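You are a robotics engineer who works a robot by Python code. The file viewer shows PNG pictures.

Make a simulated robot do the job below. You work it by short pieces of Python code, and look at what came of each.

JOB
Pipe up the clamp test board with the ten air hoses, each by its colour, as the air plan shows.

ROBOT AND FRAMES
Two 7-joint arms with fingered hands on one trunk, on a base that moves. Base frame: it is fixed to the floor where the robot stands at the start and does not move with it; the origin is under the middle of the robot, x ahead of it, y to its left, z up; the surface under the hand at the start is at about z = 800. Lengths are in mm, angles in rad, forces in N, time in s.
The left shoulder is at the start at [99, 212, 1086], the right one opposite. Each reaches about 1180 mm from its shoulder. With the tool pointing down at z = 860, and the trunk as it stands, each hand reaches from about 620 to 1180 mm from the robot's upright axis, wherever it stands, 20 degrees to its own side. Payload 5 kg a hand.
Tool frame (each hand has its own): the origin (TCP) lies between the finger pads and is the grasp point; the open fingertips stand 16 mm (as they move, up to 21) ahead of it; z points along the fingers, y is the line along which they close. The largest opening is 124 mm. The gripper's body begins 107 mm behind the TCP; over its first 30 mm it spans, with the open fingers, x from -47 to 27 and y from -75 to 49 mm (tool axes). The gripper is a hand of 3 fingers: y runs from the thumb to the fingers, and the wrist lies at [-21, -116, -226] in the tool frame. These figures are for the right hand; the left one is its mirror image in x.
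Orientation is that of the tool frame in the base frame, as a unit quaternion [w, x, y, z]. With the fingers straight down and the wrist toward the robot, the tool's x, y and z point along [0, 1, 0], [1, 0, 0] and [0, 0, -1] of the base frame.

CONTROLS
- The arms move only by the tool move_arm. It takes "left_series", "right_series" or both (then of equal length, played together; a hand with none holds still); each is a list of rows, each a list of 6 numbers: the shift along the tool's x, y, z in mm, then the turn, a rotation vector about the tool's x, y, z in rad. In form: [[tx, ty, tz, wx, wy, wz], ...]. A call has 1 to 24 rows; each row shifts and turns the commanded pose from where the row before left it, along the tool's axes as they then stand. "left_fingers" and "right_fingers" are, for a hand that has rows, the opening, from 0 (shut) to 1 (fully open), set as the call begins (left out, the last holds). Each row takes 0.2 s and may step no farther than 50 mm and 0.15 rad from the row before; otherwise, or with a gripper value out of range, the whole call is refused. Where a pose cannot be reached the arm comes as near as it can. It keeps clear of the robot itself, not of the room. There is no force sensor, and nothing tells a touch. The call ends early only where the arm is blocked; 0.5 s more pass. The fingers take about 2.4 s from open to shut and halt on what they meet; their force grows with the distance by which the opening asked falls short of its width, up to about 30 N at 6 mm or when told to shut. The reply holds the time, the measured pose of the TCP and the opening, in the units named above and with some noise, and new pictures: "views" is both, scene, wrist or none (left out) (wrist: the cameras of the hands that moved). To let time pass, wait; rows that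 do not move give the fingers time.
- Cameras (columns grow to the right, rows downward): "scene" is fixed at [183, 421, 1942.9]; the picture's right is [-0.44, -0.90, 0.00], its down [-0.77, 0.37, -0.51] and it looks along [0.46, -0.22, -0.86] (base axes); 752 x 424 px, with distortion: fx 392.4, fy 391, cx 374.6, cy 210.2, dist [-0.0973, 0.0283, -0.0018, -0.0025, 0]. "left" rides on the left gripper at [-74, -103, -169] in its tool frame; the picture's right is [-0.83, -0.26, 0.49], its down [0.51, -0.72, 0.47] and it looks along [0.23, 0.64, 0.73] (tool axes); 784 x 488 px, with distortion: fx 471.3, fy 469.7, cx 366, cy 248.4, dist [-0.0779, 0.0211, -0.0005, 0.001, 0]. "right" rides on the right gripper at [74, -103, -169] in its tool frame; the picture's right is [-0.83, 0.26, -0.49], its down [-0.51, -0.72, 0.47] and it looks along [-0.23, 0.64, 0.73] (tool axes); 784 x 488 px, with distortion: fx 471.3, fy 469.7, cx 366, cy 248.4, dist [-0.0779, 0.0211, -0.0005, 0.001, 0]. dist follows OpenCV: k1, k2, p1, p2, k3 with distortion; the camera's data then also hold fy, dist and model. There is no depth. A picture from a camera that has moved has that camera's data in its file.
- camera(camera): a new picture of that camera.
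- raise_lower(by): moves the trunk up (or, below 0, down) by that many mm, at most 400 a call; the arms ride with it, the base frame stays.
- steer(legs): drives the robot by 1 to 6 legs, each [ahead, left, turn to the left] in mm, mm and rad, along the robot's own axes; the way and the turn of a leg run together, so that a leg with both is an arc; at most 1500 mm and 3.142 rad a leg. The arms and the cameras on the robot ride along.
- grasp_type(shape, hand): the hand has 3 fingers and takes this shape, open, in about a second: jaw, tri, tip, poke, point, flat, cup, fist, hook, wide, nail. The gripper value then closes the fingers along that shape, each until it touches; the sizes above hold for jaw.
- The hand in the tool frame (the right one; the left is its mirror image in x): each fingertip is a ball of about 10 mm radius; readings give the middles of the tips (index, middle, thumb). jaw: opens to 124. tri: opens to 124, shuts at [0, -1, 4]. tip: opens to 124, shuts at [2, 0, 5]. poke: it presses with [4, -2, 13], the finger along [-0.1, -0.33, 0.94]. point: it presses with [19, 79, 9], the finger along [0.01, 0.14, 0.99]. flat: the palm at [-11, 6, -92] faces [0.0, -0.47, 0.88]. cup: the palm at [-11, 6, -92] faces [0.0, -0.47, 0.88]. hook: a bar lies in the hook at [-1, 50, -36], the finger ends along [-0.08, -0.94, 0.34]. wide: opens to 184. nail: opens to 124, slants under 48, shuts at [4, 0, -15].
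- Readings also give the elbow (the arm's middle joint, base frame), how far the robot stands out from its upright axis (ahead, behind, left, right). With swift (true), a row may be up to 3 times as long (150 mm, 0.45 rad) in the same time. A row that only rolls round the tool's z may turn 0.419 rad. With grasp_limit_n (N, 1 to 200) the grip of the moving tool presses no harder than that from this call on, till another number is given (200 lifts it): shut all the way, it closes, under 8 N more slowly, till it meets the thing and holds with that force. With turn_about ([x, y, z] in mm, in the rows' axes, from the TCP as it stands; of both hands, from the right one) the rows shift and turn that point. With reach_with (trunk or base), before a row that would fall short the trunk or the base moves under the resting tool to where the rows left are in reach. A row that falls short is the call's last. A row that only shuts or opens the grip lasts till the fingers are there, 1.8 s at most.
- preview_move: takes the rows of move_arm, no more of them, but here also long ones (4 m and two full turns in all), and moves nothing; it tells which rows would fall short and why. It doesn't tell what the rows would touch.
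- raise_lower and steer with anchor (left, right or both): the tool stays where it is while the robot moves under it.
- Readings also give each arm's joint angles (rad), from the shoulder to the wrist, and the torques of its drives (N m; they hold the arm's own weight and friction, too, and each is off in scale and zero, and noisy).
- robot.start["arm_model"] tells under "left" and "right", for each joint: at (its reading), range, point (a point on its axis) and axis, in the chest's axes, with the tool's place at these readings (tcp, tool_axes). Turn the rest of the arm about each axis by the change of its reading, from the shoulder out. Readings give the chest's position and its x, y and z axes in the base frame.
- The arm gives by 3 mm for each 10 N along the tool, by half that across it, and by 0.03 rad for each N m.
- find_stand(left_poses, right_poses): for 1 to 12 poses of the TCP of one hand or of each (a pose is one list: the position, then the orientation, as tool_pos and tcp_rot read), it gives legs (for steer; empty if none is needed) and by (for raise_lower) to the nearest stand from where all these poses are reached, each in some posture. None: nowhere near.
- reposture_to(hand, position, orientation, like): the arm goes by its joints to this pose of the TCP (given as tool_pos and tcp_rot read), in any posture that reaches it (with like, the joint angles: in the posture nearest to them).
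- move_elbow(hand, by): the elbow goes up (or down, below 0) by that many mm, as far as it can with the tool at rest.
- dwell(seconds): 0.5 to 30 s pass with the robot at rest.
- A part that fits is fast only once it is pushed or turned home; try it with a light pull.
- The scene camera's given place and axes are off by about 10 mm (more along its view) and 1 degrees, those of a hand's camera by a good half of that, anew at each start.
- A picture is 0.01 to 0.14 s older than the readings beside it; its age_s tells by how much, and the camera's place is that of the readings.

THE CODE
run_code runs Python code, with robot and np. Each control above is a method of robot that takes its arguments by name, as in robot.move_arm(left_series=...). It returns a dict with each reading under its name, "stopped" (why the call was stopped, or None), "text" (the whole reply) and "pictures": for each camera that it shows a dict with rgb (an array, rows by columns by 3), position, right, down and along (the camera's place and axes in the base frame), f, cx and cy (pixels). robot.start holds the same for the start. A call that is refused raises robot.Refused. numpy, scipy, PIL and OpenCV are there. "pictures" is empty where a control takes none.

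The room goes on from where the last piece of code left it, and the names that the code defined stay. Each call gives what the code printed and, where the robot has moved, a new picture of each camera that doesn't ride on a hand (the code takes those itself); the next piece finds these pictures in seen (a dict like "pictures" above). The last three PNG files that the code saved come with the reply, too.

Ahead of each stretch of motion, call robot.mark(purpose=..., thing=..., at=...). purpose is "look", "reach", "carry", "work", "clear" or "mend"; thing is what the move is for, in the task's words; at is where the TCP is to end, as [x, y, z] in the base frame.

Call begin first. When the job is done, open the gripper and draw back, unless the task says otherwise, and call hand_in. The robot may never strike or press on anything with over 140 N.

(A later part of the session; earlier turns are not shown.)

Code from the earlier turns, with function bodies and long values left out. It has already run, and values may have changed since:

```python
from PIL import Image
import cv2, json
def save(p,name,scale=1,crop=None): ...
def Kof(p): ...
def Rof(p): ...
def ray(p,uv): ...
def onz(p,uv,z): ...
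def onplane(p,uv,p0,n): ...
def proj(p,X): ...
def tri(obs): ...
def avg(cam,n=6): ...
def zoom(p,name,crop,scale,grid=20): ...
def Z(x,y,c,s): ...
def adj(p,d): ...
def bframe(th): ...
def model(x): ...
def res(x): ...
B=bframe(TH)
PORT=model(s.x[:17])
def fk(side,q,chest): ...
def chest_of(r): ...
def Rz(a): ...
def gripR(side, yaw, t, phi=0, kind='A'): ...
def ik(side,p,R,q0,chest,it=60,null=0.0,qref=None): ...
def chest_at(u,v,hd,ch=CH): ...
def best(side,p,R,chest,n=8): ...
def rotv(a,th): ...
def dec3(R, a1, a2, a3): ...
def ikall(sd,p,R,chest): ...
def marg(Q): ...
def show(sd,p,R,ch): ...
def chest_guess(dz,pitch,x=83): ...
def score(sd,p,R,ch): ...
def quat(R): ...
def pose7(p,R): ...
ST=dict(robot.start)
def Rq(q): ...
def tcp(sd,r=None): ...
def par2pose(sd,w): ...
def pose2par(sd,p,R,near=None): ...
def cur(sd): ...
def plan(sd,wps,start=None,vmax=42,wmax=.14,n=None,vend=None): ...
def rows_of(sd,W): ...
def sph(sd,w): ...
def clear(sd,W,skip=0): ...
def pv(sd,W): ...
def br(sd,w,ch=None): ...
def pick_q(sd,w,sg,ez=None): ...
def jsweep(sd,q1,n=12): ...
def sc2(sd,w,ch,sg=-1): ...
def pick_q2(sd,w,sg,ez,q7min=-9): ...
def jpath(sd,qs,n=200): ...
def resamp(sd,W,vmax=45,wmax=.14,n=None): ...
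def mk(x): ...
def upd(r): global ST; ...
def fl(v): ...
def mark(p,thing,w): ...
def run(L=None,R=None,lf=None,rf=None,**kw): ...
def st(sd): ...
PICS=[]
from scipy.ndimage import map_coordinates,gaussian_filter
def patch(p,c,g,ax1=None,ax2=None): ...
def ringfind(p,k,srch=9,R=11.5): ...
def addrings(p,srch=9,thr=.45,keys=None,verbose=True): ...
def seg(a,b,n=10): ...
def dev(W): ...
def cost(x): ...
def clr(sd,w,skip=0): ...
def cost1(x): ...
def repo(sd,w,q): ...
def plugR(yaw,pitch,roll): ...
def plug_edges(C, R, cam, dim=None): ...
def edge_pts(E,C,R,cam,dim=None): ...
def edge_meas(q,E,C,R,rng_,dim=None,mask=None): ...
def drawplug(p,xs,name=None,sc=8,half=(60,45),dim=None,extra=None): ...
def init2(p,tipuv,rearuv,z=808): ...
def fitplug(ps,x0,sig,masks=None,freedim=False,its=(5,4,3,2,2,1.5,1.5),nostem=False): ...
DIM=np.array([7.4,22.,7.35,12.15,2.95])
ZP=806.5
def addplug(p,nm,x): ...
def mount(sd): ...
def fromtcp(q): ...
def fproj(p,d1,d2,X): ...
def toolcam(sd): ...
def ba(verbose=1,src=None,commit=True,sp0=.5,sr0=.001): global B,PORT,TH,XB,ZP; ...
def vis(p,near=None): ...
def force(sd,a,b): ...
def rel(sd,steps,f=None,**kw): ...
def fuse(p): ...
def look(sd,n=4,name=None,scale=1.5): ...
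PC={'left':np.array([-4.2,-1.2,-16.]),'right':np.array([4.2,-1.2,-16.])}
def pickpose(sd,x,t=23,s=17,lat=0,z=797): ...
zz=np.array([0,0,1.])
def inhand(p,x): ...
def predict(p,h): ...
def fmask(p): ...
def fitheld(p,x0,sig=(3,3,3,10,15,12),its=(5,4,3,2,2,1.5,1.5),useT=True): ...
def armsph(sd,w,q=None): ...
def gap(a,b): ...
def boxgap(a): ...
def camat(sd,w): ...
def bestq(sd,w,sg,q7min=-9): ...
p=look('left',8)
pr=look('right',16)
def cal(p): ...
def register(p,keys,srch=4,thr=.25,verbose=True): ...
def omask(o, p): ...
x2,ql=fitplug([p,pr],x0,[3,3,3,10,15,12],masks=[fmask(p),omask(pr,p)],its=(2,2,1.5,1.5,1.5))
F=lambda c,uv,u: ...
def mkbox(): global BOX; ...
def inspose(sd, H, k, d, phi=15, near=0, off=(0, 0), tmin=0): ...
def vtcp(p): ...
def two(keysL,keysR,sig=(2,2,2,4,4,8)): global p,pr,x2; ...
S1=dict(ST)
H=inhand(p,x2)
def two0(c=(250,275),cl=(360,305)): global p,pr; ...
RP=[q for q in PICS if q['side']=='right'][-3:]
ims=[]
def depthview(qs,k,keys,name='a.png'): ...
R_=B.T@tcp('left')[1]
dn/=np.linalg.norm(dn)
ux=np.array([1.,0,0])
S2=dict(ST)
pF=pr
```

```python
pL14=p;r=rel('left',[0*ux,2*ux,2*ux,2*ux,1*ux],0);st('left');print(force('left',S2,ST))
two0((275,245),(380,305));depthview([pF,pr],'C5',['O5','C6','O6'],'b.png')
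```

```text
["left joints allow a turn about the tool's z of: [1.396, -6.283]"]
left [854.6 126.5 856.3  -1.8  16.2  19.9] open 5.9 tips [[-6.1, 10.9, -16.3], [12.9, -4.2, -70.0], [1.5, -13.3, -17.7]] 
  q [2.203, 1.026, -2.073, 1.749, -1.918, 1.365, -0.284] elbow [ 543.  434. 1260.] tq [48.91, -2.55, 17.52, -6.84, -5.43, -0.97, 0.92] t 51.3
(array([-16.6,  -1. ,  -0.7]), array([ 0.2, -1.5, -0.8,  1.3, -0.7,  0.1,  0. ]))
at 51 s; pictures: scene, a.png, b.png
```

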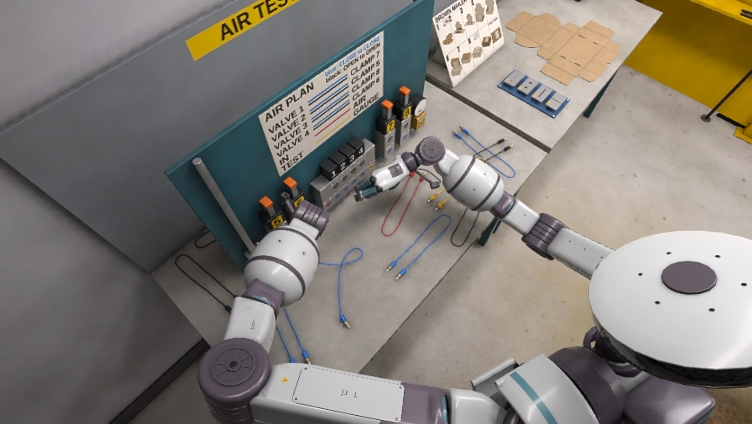

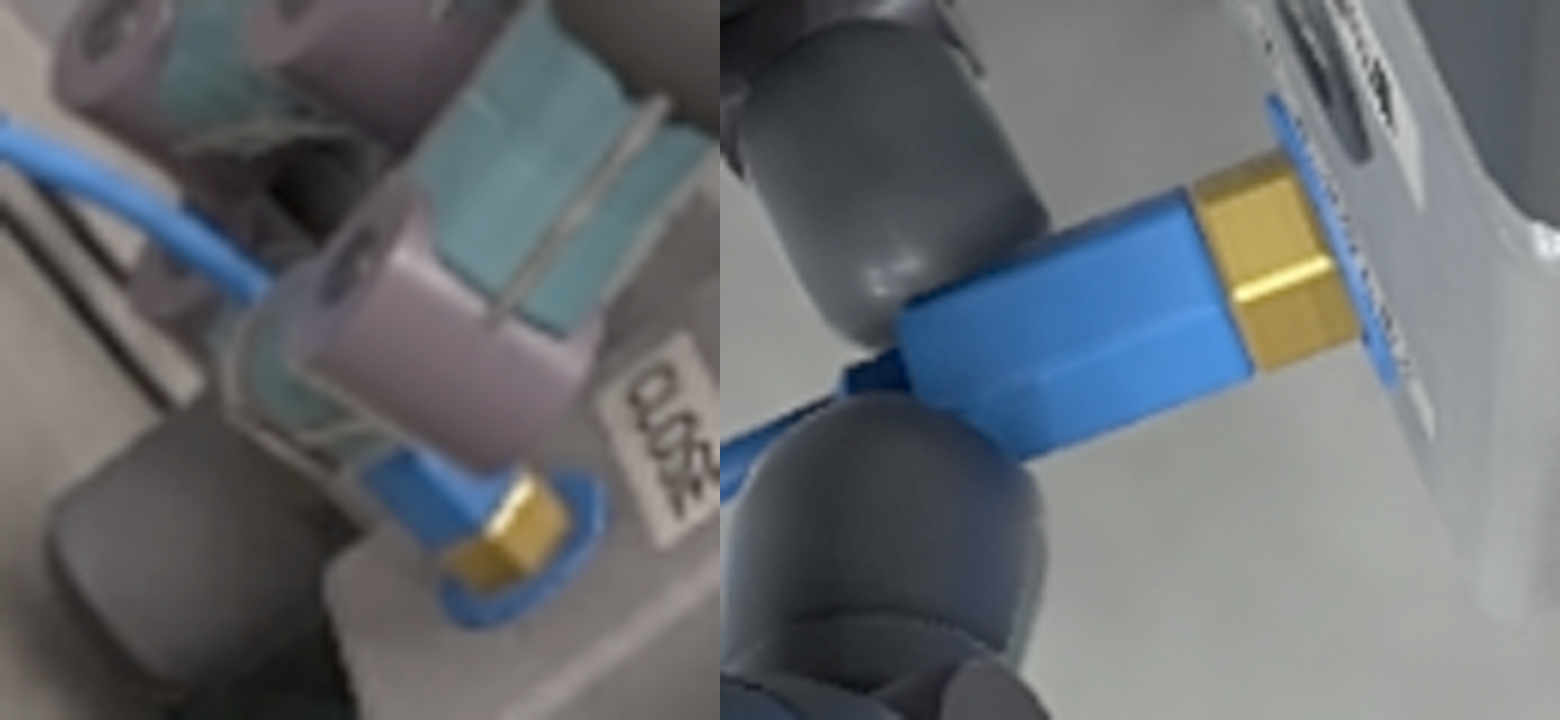

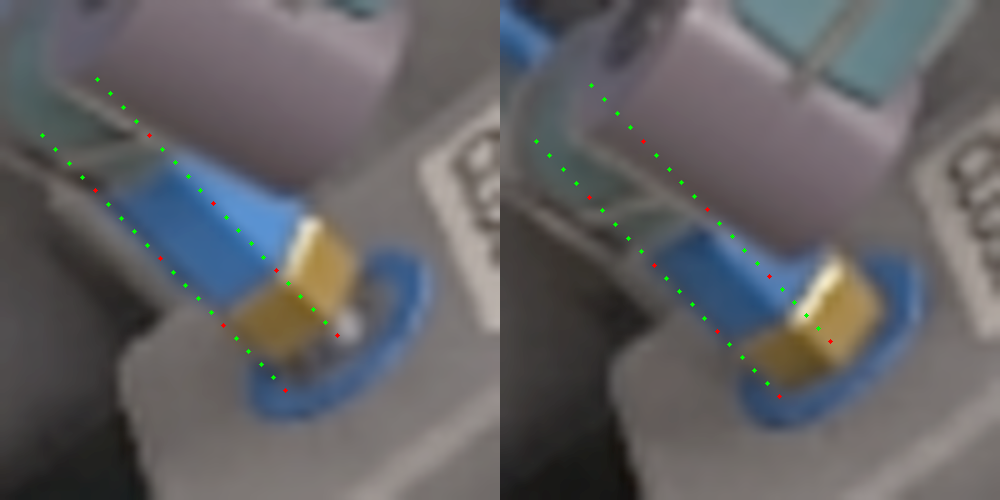

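```python
def locate(p,x0,sig=(9,9,.01,12,.3,1),its=(9,7,5,4,3,2,1.5,1.5),name='a.png'):
    x0=np.r_[x0[:2],ZP,x0[3],0,0];x,ql=fitplug([p],x0,sig,masks=[fmask(p)] if p['st'][p['side']+'_opening']<50 else None,its=its);print('plug',x.round(1),ql)
    if name: drawplug(p,[x],name,6,(90,70))
    return x
def hover(sd,x,t=28,lat=0,up=50,back=14):
    a=np.array([np.cos(np.radians(x[3])),np.sin(np.radians(x[3])),0]);w=pickpose(sd,x,t,lat=lat,z=794.5);w[:3]+=-a*back+[0,0,up];return w
def pad(W,n,front=False):
    k=n+1-len(W);return np.vstack([[W[0]]*k,W]) if front and k>0 else np.vstack([W]+[W[-1]]*max(k,0))
w=cur('left');mark('clear','blue hose plug in clamp 5 CLOSE',w+[-40,0,45,0,0,0])
r=rel('left',[-4*ux,-4*ux],.19)
xb=np.array([581.4,169.3,ZP,188.6,0,0]);wh=hover('left',xb);w=cur('left')
W=plan('left',[w+[-22,-3,40,0,0,0],[720,140,925,25,24,8],[640,165,905,110,28,0],wh+[0,0,25,-10,0,0],wh],vmax=35,wmax=.148);print(len(W),clear('left',W,2),pv('left',W))
WR=plan('right',[[800,-370,925,180,-27,-38]],n=len(W)-1)
mark('reach','blue hose, second plug (to valve 2 CLOSE)',wh)
r=run(W,WR);st('left');st('right')
p=look('left',name='l.png');xb=locate(p,xb);pr=look('right',name='r.png');addrings(pr,5,.15)
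```

```text
["left joints allow a turn about the tool's z of: [1.396, -6.283]"]
26 (np.float64(15.3), 'row', 0, 'sph', 13, 'box', 13) every row is in reach
left fingertips at the last pose, as now bent (base frame): [[518.0, 365.0, 859.0], [535.0, 406.0, 889.0], [496.0, 407.0, 861.0]]
["left joints allow a turn about the tool's z of: [4.014, -1.92]", "right joints allow a turn about the tool's z of: [3.316, -1.745]"]
["left joints allow a turn about the tool's z of: [5.585, -0.524]", "right joints allow a turn about the tool's z of: [4.363, -1.396]"]
left [ 609.5  173.7  845.  -171.3   28.2    0. ] open 25.3 tips [[-4.6, 21.6, -14.5], [12.9, -5.1, -56.9], [-3.4, -22.8, -17.5]] 
  q [2.122, 1.426, -2.073, 1.831, -0.789, 1.004, 2.244] elbow [ 412.  568. 1220.] tq [25.37, -0.67, 13.9, 1.21, 1.51, -0.06, 0.3] t 58.1
right [ 801.  -370.8  922.6  180.2  -27.1  -38.2] open 24.4 tips [[5.0, 21.5, -15.6], [-13.0, -4.1, -56.4], [3.1, -23.4, -16.3]] 
  q [1.367, 0.316, -0.438, 0.997, 1.894, -1.436, -1.724] elbow [ 294. -483.  965.] tq [46.2, 6.29, 9.98, 10.57, 2.05, 0.68, 0.17] t 58.1
plug [580.6 176.1 805.7 166.8  -0.   -0.8] (0.27, 41, 73)
right IN(2.2,0.9|0.06) TEST(4.8,0.5|0.03) C1(4.0,0.9|0.04) O1(4.2,1.2|0.05) C2(3.7,0.8|0.04) O2(3.9,1.2|0.03) C3(3.4,0.7|0.03) O3(3.5,1.1|0.02) C4(3.2,0.6|0.03) C6(3.8,1.1|0.07)
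at 58 s; pictures: scene, l.png, a.png, r.png
```

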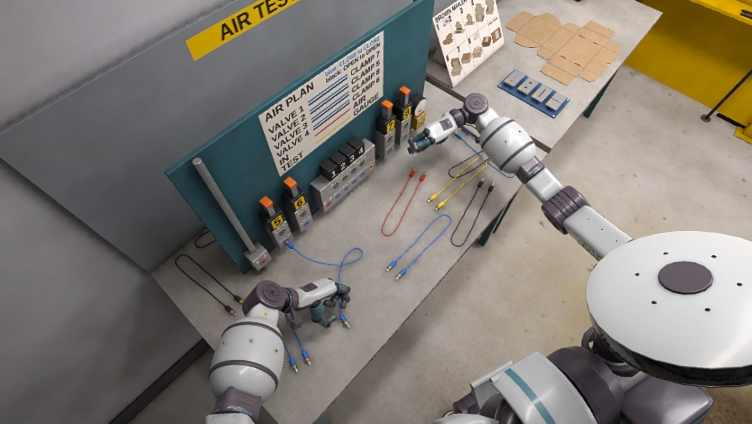

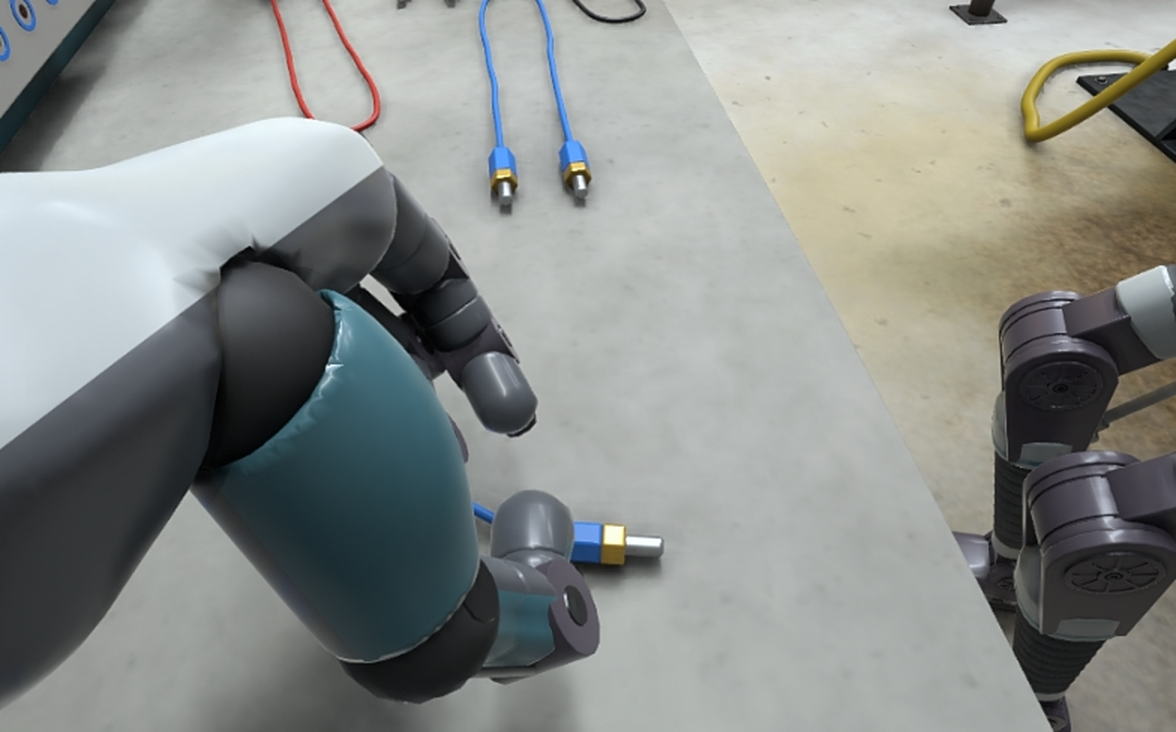

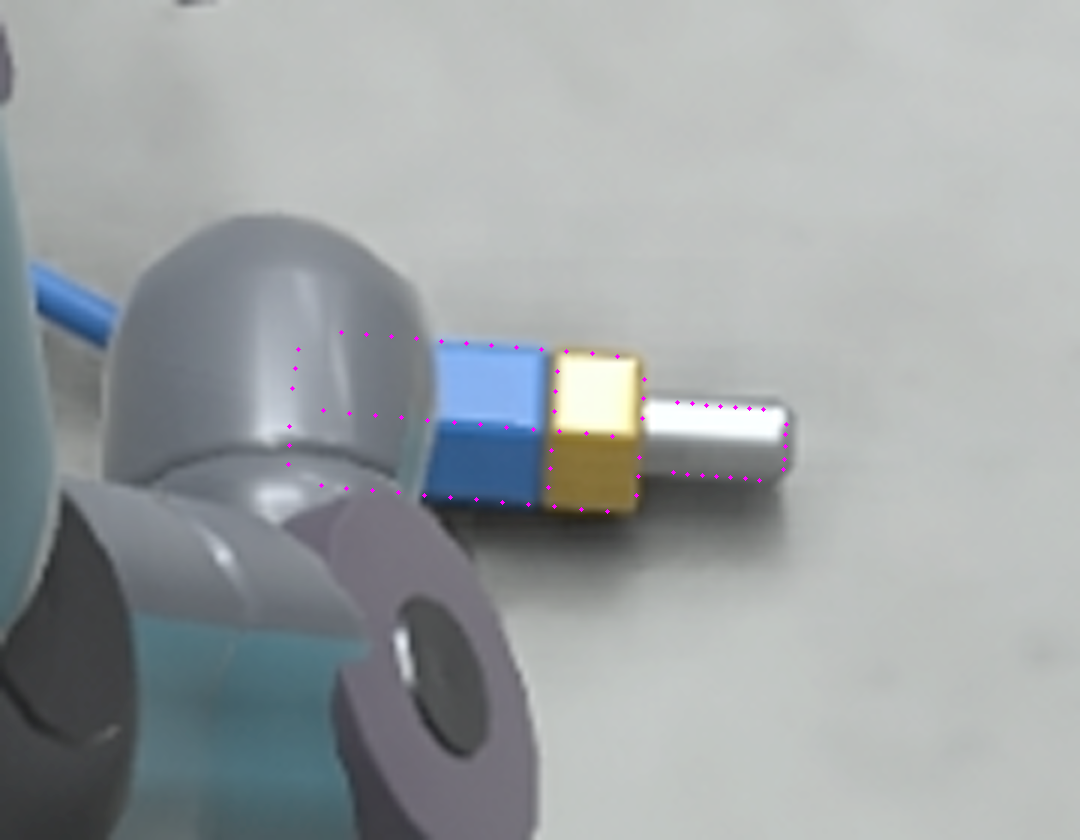

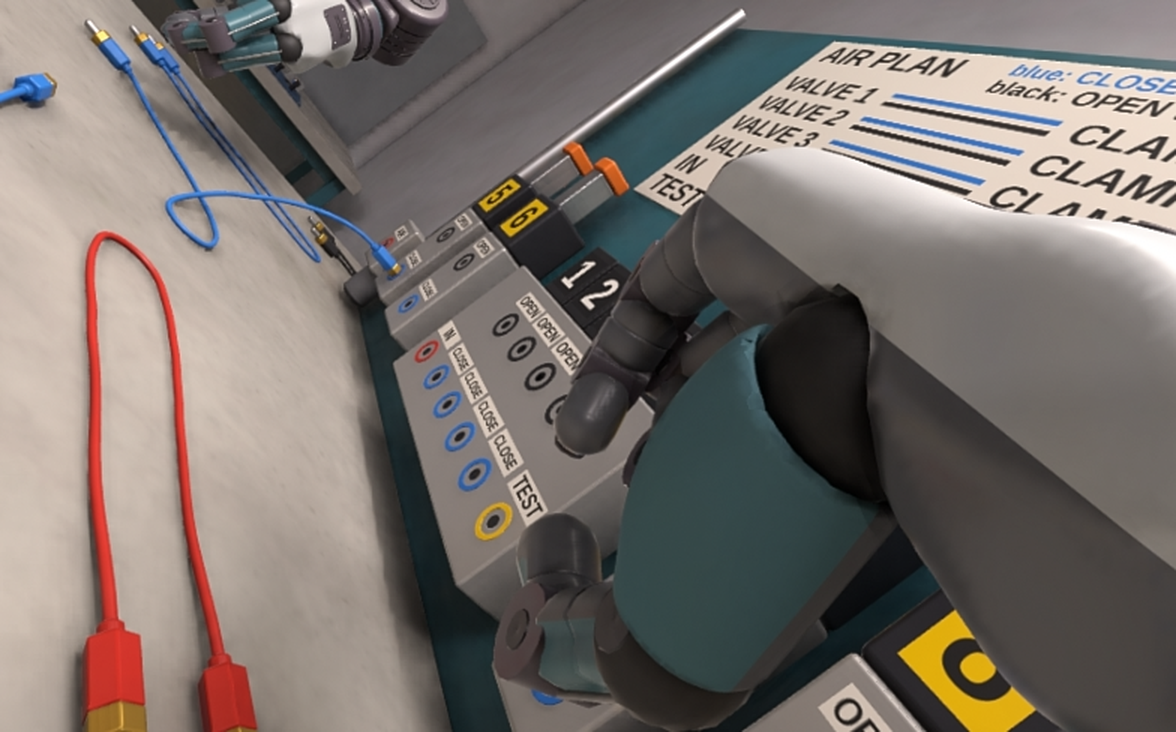

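```python
def RUN(sd,W,f=None,**kw): return run(L=W,lf=f,**kw) if sd=='left' else run(R=W,rf=f,**kw)
_run=run
def run(L=None,R=None,lf=None,rf=None,**kw):
    rl=rows_of('left',L) if L is not None else None; rr=rows_of('right',R) if R is not None else None
    n=len(rl or rr);k=int(np.ceil(n/24));cuts=np.linspace(0,n,k+1).round().astype(int)
    for a,b in zip(cuts[:-1],cuts[1:]):
        A=dict(kw)
        if rl: A['left_series']=rl[a:b]
        if rr: A['right_series']=rr[a:b]
        if lf is not None: A['left_fingers']=lf
        if rf is not None: A['right_fingers']=rf
        r=upd(robot.move_arm(**A))
        ex=[l for l in r['text'].split('\n') if not any(l.startswith(x) for x in('time','left_','right_','trunk tr','robot x','stands out','chest ')) and 'joints allow' not in l]
        if ex: print(ex)
        if r['stopped']: raise RuntimeError('stopped: %s'%r['stopped'])
    return r
def st(sd,ref=None): print(sd,cur(sd).round(1),'open',ST[sd+'_opening'],'tips',ST[sd+'_fingertips'][::2],'q',np.round(ST[sd+'_joint angles'],2),'elb',(B.T@np.array(ST[sd+'_elbow'])).round(),'t',ST['time'],*(['F',force(sd,ref,ST)[0]] if ref else []))
def descend(sd,p,x,t=28,s=17,z=794.3):
    wp=pickpose(sd,x,t,s=s,z=z);w0=vis(p,x[3]);RUN(sd,plan(sd,[wp+[0,0,24,0,0,0],wp],start=w0,vend=5));st(sd,p['st']);return wp
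def grip(sd,x,f=7):
    global H,p
    rel(sd,[[0,0,0]],0,grasp_limit_n=f);st(sd);p=look(sd)
    xx,ql=fitplug([p],np.r_[x[:2],ZP,x[3],0,0],[3,3,.3,6,1,5],masks=[fmask(p)],its=(6,5,4,3,2,1.5,1.5));H=inhand(p,xx);print('gripped',xx.round(1),ql,hstr(H));return drawplug(p,[xx],sc=6,half=(60,45))
def hstr(H): return 'H %s t %.1f yaw %.1f'%(H[0].round(1),np.degrees(np.arcsin(H[1][2,0])),np.degrees(np.arcsin(H[1][1,0])))
def held(sd,n=6,sig=(1.5,1.5,1.5,6,5,8)):
    global H,p
    p=look(sd,n);x0=predict(p,H);x,ql=fitheld(p,x0,sig);h=inhand(p,x);print('held',x.round(1),ql,hstr(h));return x,drawplug(p,[x],sc=6,half=(60,45))
def show(ims,name='a.png'): Image.fromarray(np.hstack(ims)).save(name)
mark('reach','blue hose, second plug (to valve 2 CLOSE)',pickpose('left',xb,28,z=794.3))
descend('left',p,xb);i1=grip('left',xb)
mark('carry','blue hose, second plug, to valve 2 CLOSE',[850,-135,865])
rel('left',[8*zz]*4);st('left');x,i2=held('left');show([i1,i2])
```

```text
left [ 592.7  170.6  795.1 -193.3   28.1   -0.1] open 25.3 tips [[-4.6, 22.0, -14.3], [-3.4, -22.8, -17.5]] q [ 2.05  1.26 -2.11  1.73 -0.78  1.15  1.95] elb [ 473.  522. 1210.] t 59.4 F [-1.1 -3.7  0.3]
left [ 592.7  170.8  794.8 -193.3   27.9    0.2] open 14.4 tips [[-4.2, 14.2, -13.4], [-4.4, -18.8, -16.8]] q [ 2.05  1.26 -2.11  1.74 -0.79  1.15  1.95] elb [ 468.  519. 1211.] t 60.1
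gripped [580.4 176.1 805.9 167.1   0.2  -1.3] (0.34, 45, 73) H [-17.   -2.   -3.3] t 27.6 yaw 0.4
left [ 592.8  172.4  825.  -193.3   27.8    0. ] open 5.7 tips [[-6.0, 11.8, -13.7], [-3.5, -18.5, -16.5]] q [ 2.12  1.29 -2.12  1.77 -0.79  1.18  1.99] elb [ 464.  533. 1221.] t 61.3
held [580.5 179.  833.  163.2   1.    2. ] {'med': 0.28, 'inl': 52, 'n': 67, 'd': array([16.2, 18.3]), 'sd': array([0.1, 0.3, 0.5, 1. , 1.5, 1.3])} H [-15.8  -3.6  -0.4] t 26.9 yaw -3.6
at 61 s; pictures: scene, a.png
```

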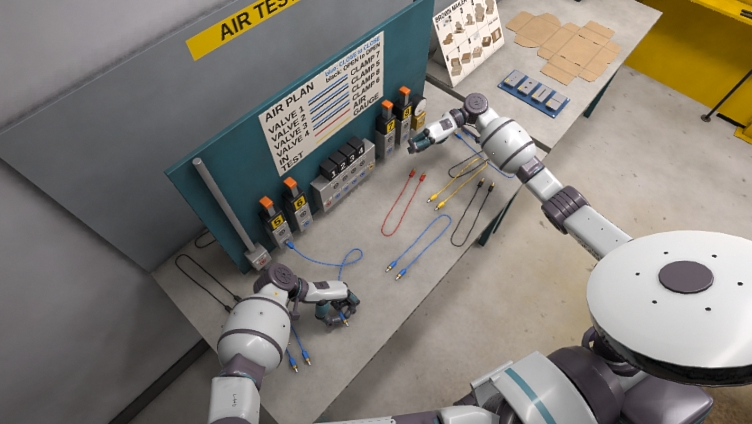

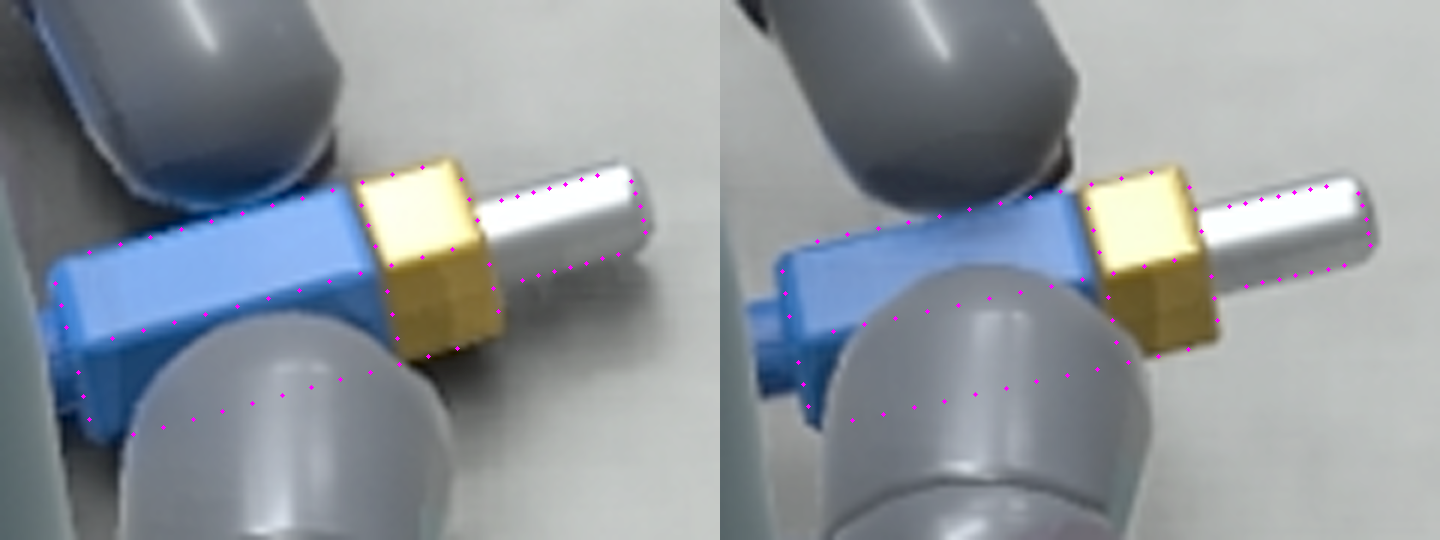

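```python
H=inhand(p,x);H=(H[0]+[-.6,.5,-1.5],H[1])
wi=inspose('left',H,'C2',16,15,near=-360);w=cur('left');print(wi,w)
W=plan('left',[w+[10,-15,45,-20,0,0],[660,0,900,-280,27,0],wi+[-70,15,15,25,0,-5],wi],vmax=35,wmax=.148);print(len(W),clear('left',W,4),pv('left',np.vstack([W,inspose('left',H,'C2',-12,15,near=-360)])))
RA=armsph('right',cur('right'),np.array(ST['right_joint angles']));print(min(gap(sph('left',w),RA) for w in W))
r=run(L=W);st('left')
xm,im=held('left');register(p,['C2','O2','C1','O1','C3','O3']);x0=predict(p,inhand(p,xm));xm,ql=fitheld(p,predict(p,H),(1.5,1.5,1.5,6,5,8));print('mono',xm.round(1))
two(['C2','O2','C1','O1','C3','O3'],['C2','C3','C4','TEST','O3'],(2,2,2,6,6,8));save(p,'l.png',1.3)
```

```text
[ 840.952 -135.529  865.373 -356.323   25.961   14.972] [ 592.79   172.424  825.    -193.28    27.849    0.012]
21 (np.float64(35.5), 'row', 0, 'sph', 5, 'box', 0) every row is in reach
left fingertips at the last pose, as now bent (base frame): [[851.0, 204.0, 877.0], [819.0, 183.0, 917.0], [860.0, 177.0, 885.0]]
91.42899621765025
left [ 842.  -136.7  866.9    3.6   25.6   14.6] open 4.9 tips [[-5.8, 9.9, -14.0], [-3.1, -16.7, -15.3]] q [ 2.21  0.45 -2.12  1.54 -1.8   1.5   0.19] elb [ 622.  177. 1280.] t 65.8
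held [ 855.4 -136.8  874.7    3.     4.7   -3.7] {'med': 0.49, 'inl': 41, 'n': 60, 'd': array([15. , 16.9]), 'sd': array([0.2, 0.2, 0.6, 0.7, 1.8, 1. ])} H [-16.6  -2.8  -0.6] t 21.2 yaw -1.7
reg left ['C2', 'O2', 'C1', 'O1', 'C3', 'O3'] [-0.3  0.9 -0.4] [-0.4 -0.9 -1.4] 2.2
mono [ 855.  -137.6  874.7    2.9    4.7   -3.7]
reg right ['C2', 'C3', 'C4', 'TEST', 'O3'] [-0.7 -1.7  1.1] [-0.7 -0.3 -0.6] 13.0
reg left ['C2', 'O2', 'C1', 'O1', 'C3', 'O3'] [-0.3  0.9 -0.4] [-0.4 -0.9 -1.4] 2.2
pred [ 854.2 -137.7  875.9   -0.3   -0.4  -12.6] fit [ 854.4 -137.6  875.1    3.6    2.    -8.3] (0.29, 60, 146) tip [ 866.5 -136.9  875.6]
at 66 s; pictures: scene, a.png, l.png
```

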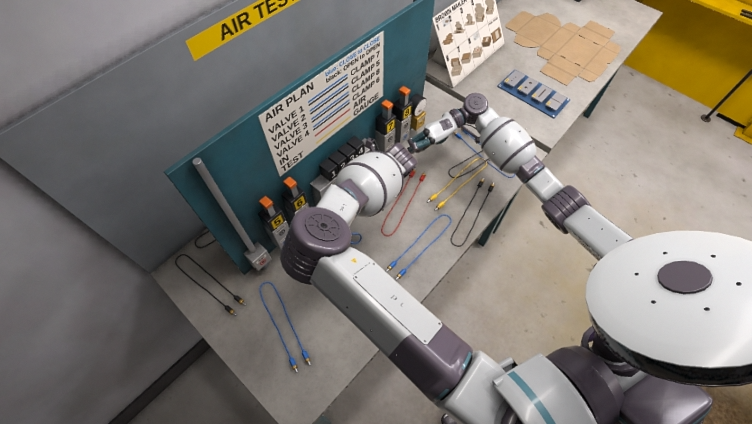

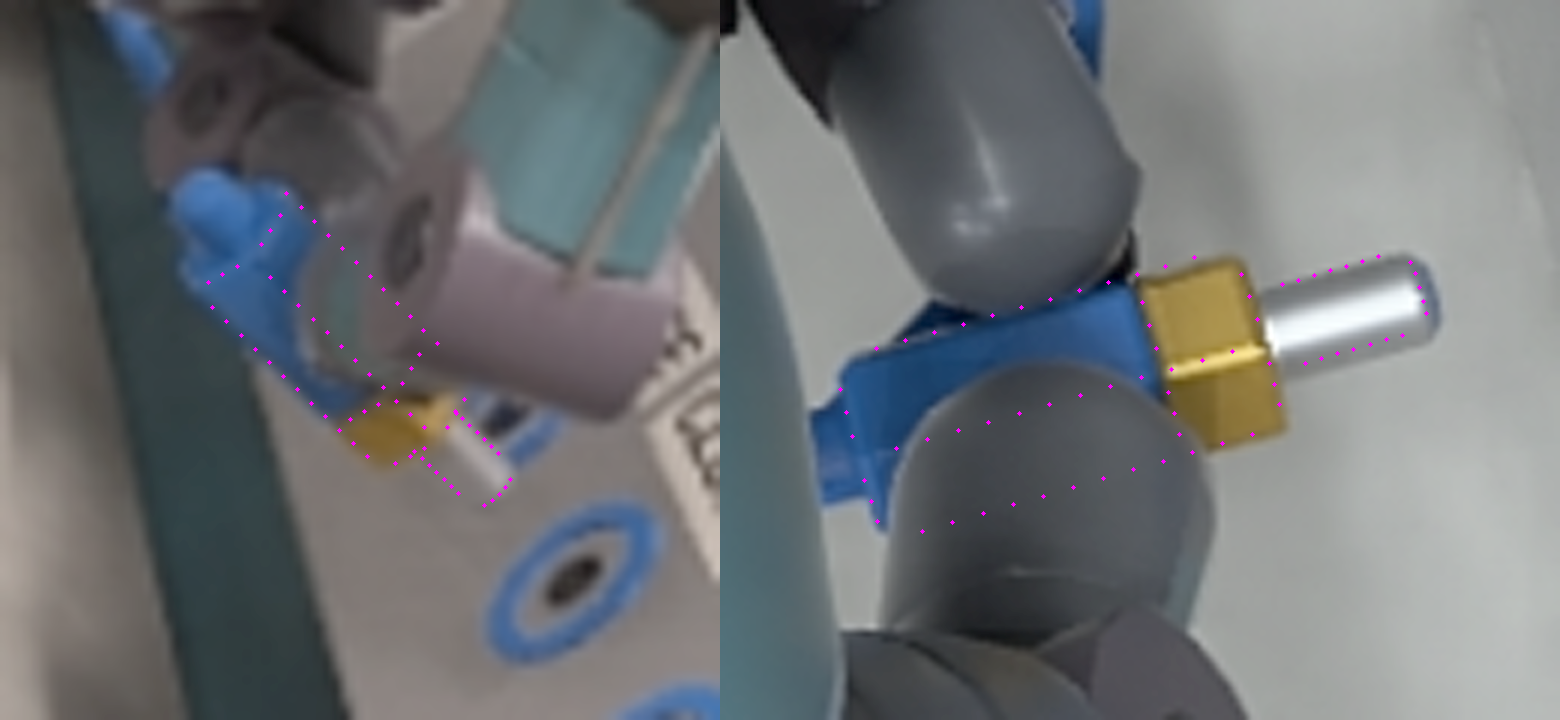

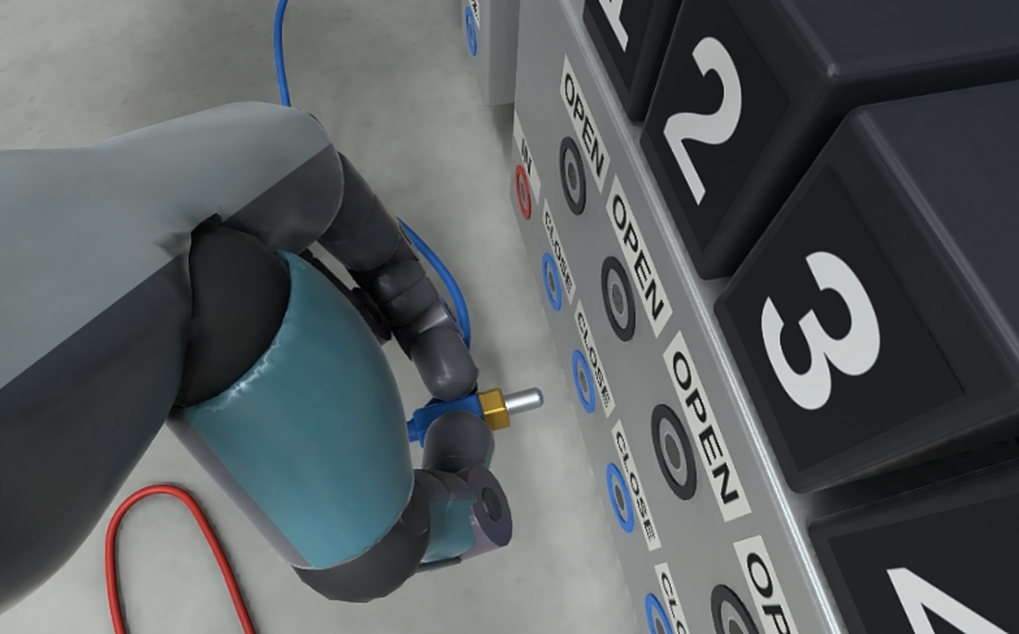

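```python
def ringlat(p,k):
    # sideways offset of ring k (mm, along the face, across the view) from where the model puts it
    q=cal(p);c=PORT[k];d=c-q['position'];e1=np.cross(B[:,0],d);e1/=np.linalg.norm(e1);e1*=np.sign(e1@B[:,1]);e2=np.cross(d,e1);e2/=np.linalg.norm(e2)
    g=np.arange(-17,17.01,.25);mn=11*abs(d@B[:,0])/np.linalg.norm(d);hh=np.arange(-mn-2,mn+2,.25)
    X=c+g[:,None,None]*e1+hh[None,:,None]*e2;uv=proj(q,X.reshape(-1,3)).reshape(len(g),len(hh),2).astype(np.float32)
    im=cv2.remap(q['rgb'].astype(np.float32),uv[...,0],uv[...,1],cv2.INTER_LINEAR);R_,G_,B_=im.transpose(2,0,1);I=im.mean(2)+10
    f={'C':(B_-R_)/I,'I':(R_-G_)/I,'A':(R_-G_)/I,'T':(G_-B_)/I,'G':(I-np.median(I))/np.median(I),'O':(np.median(I)-I)/np.median(I)}[k[0]]
    pr_=gaussian_filter(f.max(1),1);gr=np.gradient(pr_);best=max(((gr[i]-gr[i+n],i,n) for n in range(82,92) for i in range(len(g)-n)))
    return e1*(g[best[1]]+best[2]*.125),round(float(best[0]),2),best[2]*.25
def tipof(x): return x[:3]+B.T@plugR(*x[3:6])[:,0]*DIM[3]
def lineup(sd,k,phi,tmin=16,d=3):
    global H,p,S1
    w0=vis(p,0);wi=inspose(sd,H,k,d,phi,tmin=tmin);print('clear',clear(sd,[wi+[9,0,0,0,0,0]],4))
    RUN(sd,plan(sd,[wi-[5,0,0,0,0,0],wi],start=w0,vend=4));S1=dict(ST);st(sd)
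    p=look(sd,6);x0=predict(p,H);x,ql=fitheld(p,x0,(1,1,1,2,1.5,5),its=(3,2,1.5,1.5),useT=False)
    o,sc_,ln=ringlat(p,k);err=B.T@(PORT[k]+o)-tipof(x);print('ring',(B.T@o).round(1),sc_,ln,'tip',tipof(x).round(1),'pred',tipof(x0).round(1),'to go',err.round(1))
    a=np.radians(np.arange(0,360,20));ex=np.vstack([PORT[k]+o+11*(np.outer(np.cos(a),B[:,1])+np.outer(np.sin(a),B[:,2])),PORT[k]+o])
    return err,drawplug(p,[x],sc=6,half=(75,50),extra=ex),x
H=inhand(p,x2);print(hstr(H));mark('work','blue hose plug into valve 2 CLOSE',inspose('left',H,'C2',-12))
err,im,x=lineup('left','C2',15);show([im],'b.png');two([],['C3','C4','TEST','O3'])
```

```text
H [-16.3  -2.9  -1.2] t 23.6 yaw -0.4
clear (np.float64(22.5), 'row', 0, 'sph', 8, 'box', 2)
left [ 853.9 -133.6  866.2    0.6   24.    15.4] open 3.8 tips [[-5.8, 9.9, -14.0], [-3.1, -16.7, -15.3]] q [ 2.22  0.47 -2.13  1.53 -1.8   1.45  0.11] elb [ 624.  186. 1281.] t 66.7
ring [-0.   0.5  0.1] 0.29 21.5 tip [ 880.1 -134.6  874.5] pred [ 879.9 -133.9  873.7] to go [ 2.9 -0.3  0.4]
reg right ['C3', 'C4', 'TEST', 'O3'] [-0.2 -1.3  0.9] [-0.5 -0.7 -0.7] 11.1
no rings
pred [ 867.8 -134.   873.6    0.2    0.4   -9. ] fit [ 867.9 -134.1  873.2   -1.     1.2  -10.6] (0.22, 64, 146) tip [ 880.1 -134.3  873.4]
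at 67 s; pictures: scene, b.png, a.png
```

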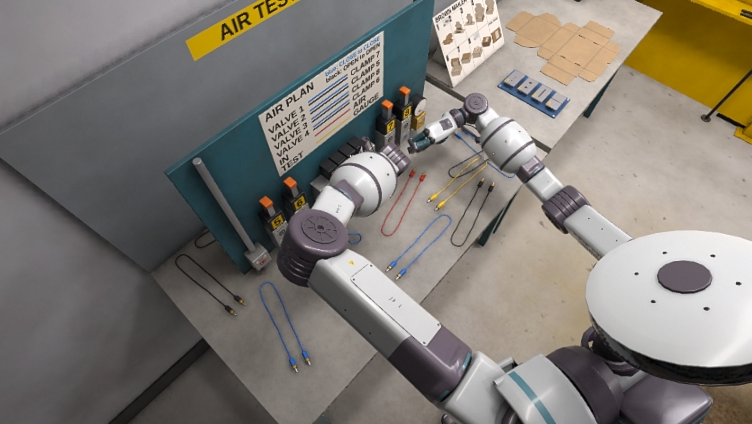

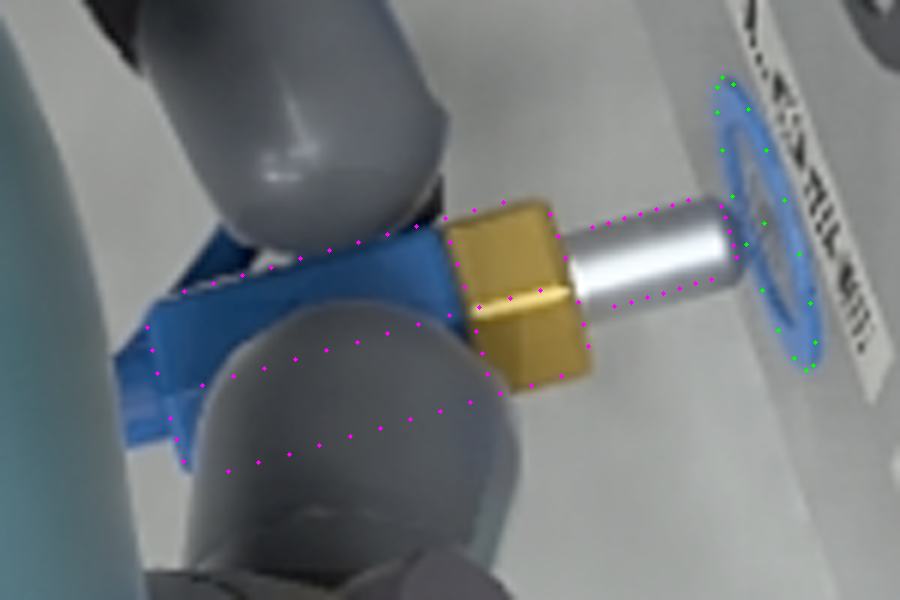

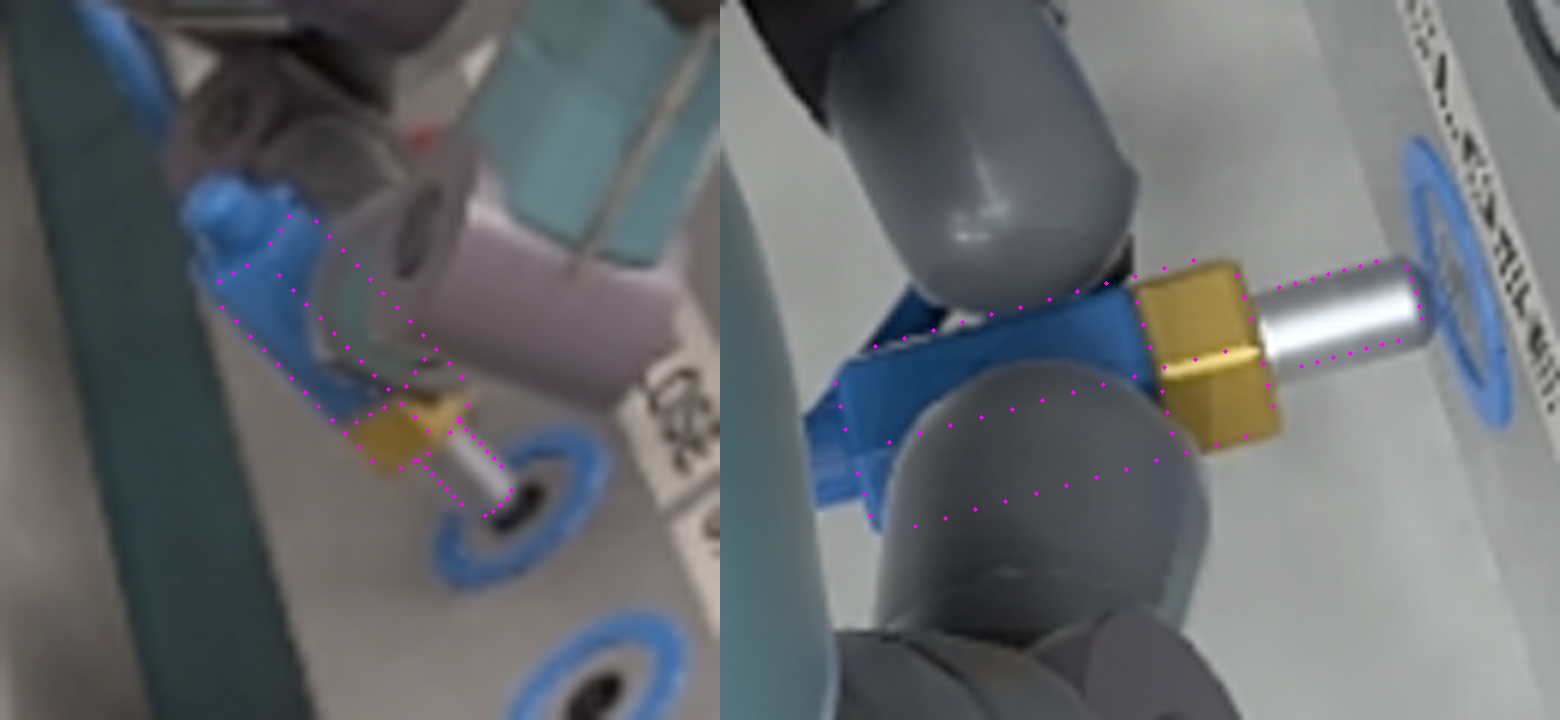

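```python
def slidein(sd,k,err,x,depth=9.5):
    global H,p
    H=inhand(p,x);d=err[0]+depth
    rel(sd,[[.8,err[1],err[2]],[(d-.8)*.35,0,0],[(d-.8)*.35,0,0],[(d-.8)*.3,0,0]]);st(sd,S1)
    p=look(sd,6);x0=predict(p,H);x,ql=fitplug([p],x0,[3,1.5,.7,4,3,6],masks=[fmask(p)],its=(6,4,3,2,1.5,1.5),nostem=True)
    print('in',x.round(1),ql,'gap',round((B.T@PORT[k])[0]-x[0],1),'slip',(x-x0)[:3].round(1));return x,drawplug(p,[x],sc=6,half=(75,50))
def home(sd,k,x,push=21):
    global p
    pp,RR=vtcp(p);pc=B.T@(pp+RR@PC[sd]);tgt=np.r_[x[0]-39,x[1],(B.T@PORT[k])[2]];d=tgt-pc;print('shift',d.round(1))
    rel(sd,[[-1,0,0],d*[.4,.2,.2],d*[.4,.5,.5],d*[.2,.3,.3]],.16,grasp_limit_n=200);S2=dict(ST);p0=look(sd,4)
    rel(sd,[[0,0,0],[1,0,0]]+[[(push-1)*f,0,0] for f in(.22,.22,.2,.2,.16)],.025);st(sd,S2);p=look(sd,6)
    return [cropk(p0,k),cropk(p,k)]
def cropk(p,k,sc=5,half=(60,45)):
    c=proj(cal(p),PORT[k]-B[:,0]*17)[0].astype(int);c=np.clip(c,half,[784-half[0],488-half[1]])
    im=cv2.resize(np.ascontiguousarray(p['rgb'][c[1]-half[1]:c[1]+half[1],c[0]-half[0]:c[0]+half[0]]),None,fx=sc,fy=sc,interpolation=cv2.INTER_CUBIC);return (255*(im/255.)**.75).astype(np.uint8)
err[2]+=.4
x,im=slidein('left','C2',err,x);show([im]);pr=look('right',6);depthview([pr],'C2',['C3','C4','TEST'],'b.png')
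```

```text
left [ 865.5 -133.7  867.4    0.3   24.    15.2] open 3.2 tips [[-5.4, 10.3, -12.8], [-2.2, -17.4, -15.6]] q [ 2.22  0.46 -2.13  1.5  -1.8   1.45  0.08] elb [ 622.  179. 1279.] t 67.9 F [-4.6  0.5  0.7]
in [ 882.4 -136.   876.3   -2.2    0.6   -7.9] (0.18, 17, 54) gap 0.7 slip [ 2.7 -0.9  0. ]
at 68 s; pictures: scene, a.png, b.png
```

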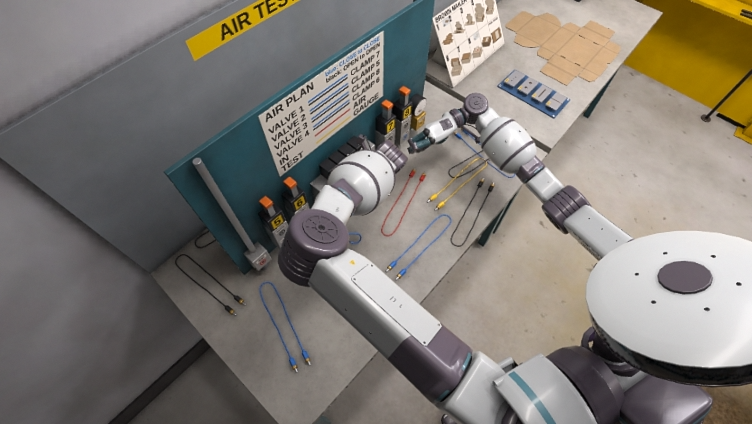

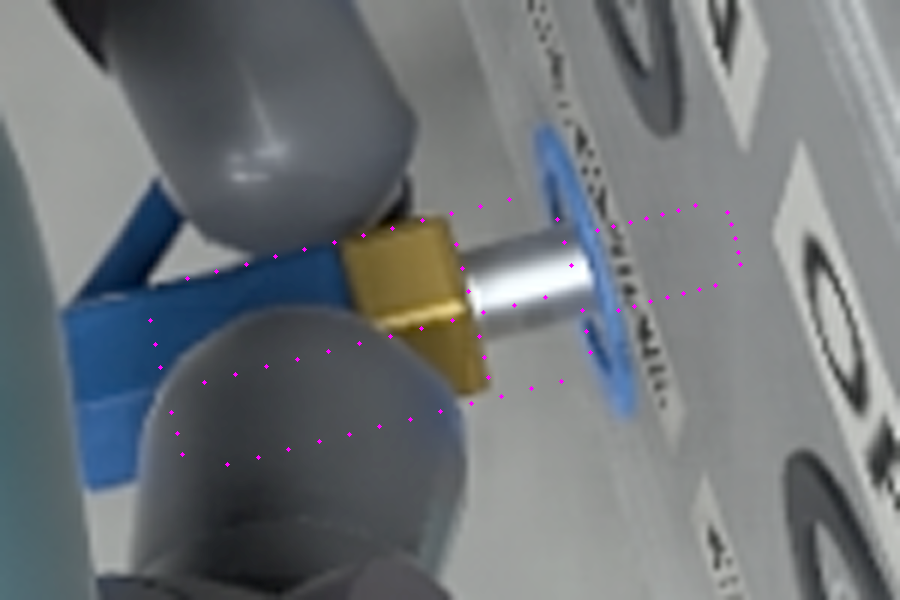

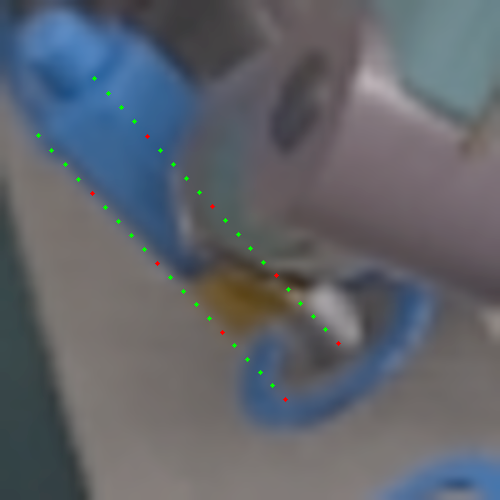

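```python
def seated(p,k,roll,name=None):
    # depth of a plug that sits on the port's axis: scan along the axis
    P5=B.T@PORT[k];best=None;m=fmask(p)
    for g in np.arange(0,15,2.):
        x,ql=fitplug([p],np.r_[P5[0]-g,P5[1:],0,0,roll],[1.5,2,.5,5,3,15],masks=[m],its=(4,3,2,1.5),nostem=True)
        s_=collarscore(p,x)
        if best is None or s_>best[0]: best=(s_,x,ql)
    s_,x,ql=best;print('seated',k,x.round(1),ql,'score',round(s_,2),'gap',round(P5[0]-x[0],1));return x
def collarscore(p,x):
    q=cal(p);R=plugR(*x[3:6]);C=B@x[:3];d=q['position']-C;sdv=np.cross(R[:,0],d);sdv/=np.linalg.norm(sdv);up=np.cross(sdv,R[:,0]);m=fmask(p)
    def col(ss):
        X=np.array([C+R[:,0]*s+sdv*y+up*5.5 for s in ss for y in(-5,-3,3,5)]);uv=np.clip(proj(q,X).round().astype(int),0,[783,487]);ok=~m[uv[:,1],uv[:,0]]
        c=q['rgb'][uv[ok,1],uv[ok,0]].astype(float);return c
    def brass(c): return np.clip((np.minimum(c[:,0],c[:,1])-c[:,2])/(c.mean(1)+10)/.35,0,1).mean() if len(c) else 0
    return brass(col([-1,-2.5,-4,-6]))-brass(col([1.5,3]))-.5*brass(col([-9,-11]))
rel('left',[[0,0,0],[2,0,0],[2,0,0],[2,0,0]],0,grasp_limit_n=18);st('left',S1)
p=look('left',6);x=seated(p,'C2',-10);drawplug(p,[x],'a.png',6,(75,50))
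```

```text
left [ 869.5 -131.6  867.4    0.4   24.    15.3] open 2.0 tips [[-6.8, 10.7, -13.0], [0.0, -15.7, -16.4]] q [ 2.22  0.46 -2.13  1.48 -1.8   1.45  0.07] elb [ 624.  184. 1280.] t 69.1 F [-8.6  1.5  0.4]
seated C2 [ 875.4 -136.1  874.7   -6.1   -0.8  -10. ] (0.14, 13, 54) score 1.0 gap 7.7
at 69 s; pictures: scene, a.png
```

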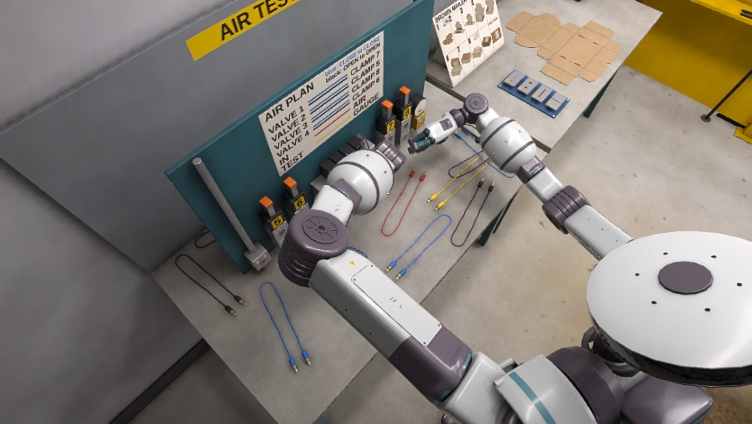

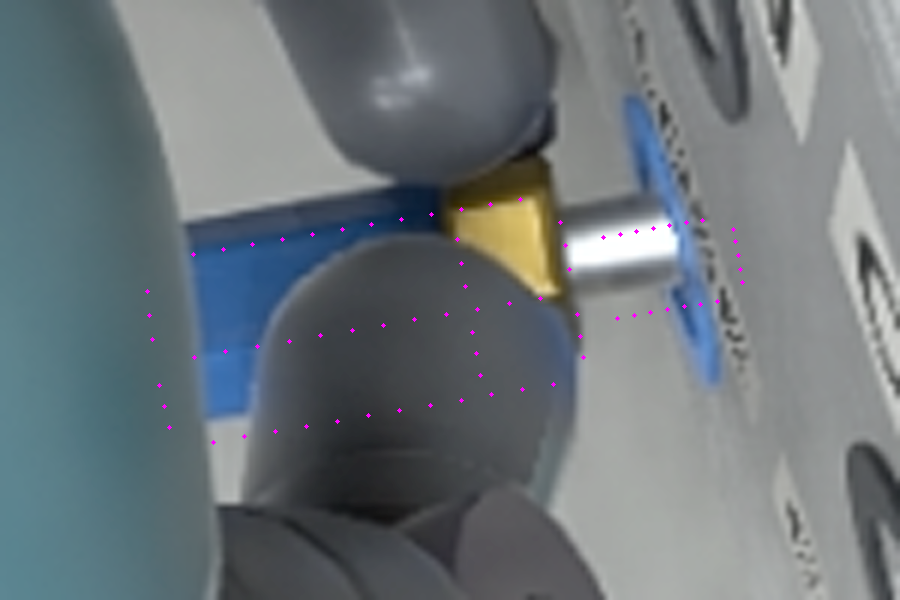

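```python
pr=look('right',10);save(pr,'r.png',2.5,(40,60,440,400));depthview([pr],'C2',['C3','C4','TEST'],'b.png');save(p,'l.png',1.3)
```

```text
at 69 s; pictures: r.png, b.png, l.png
```

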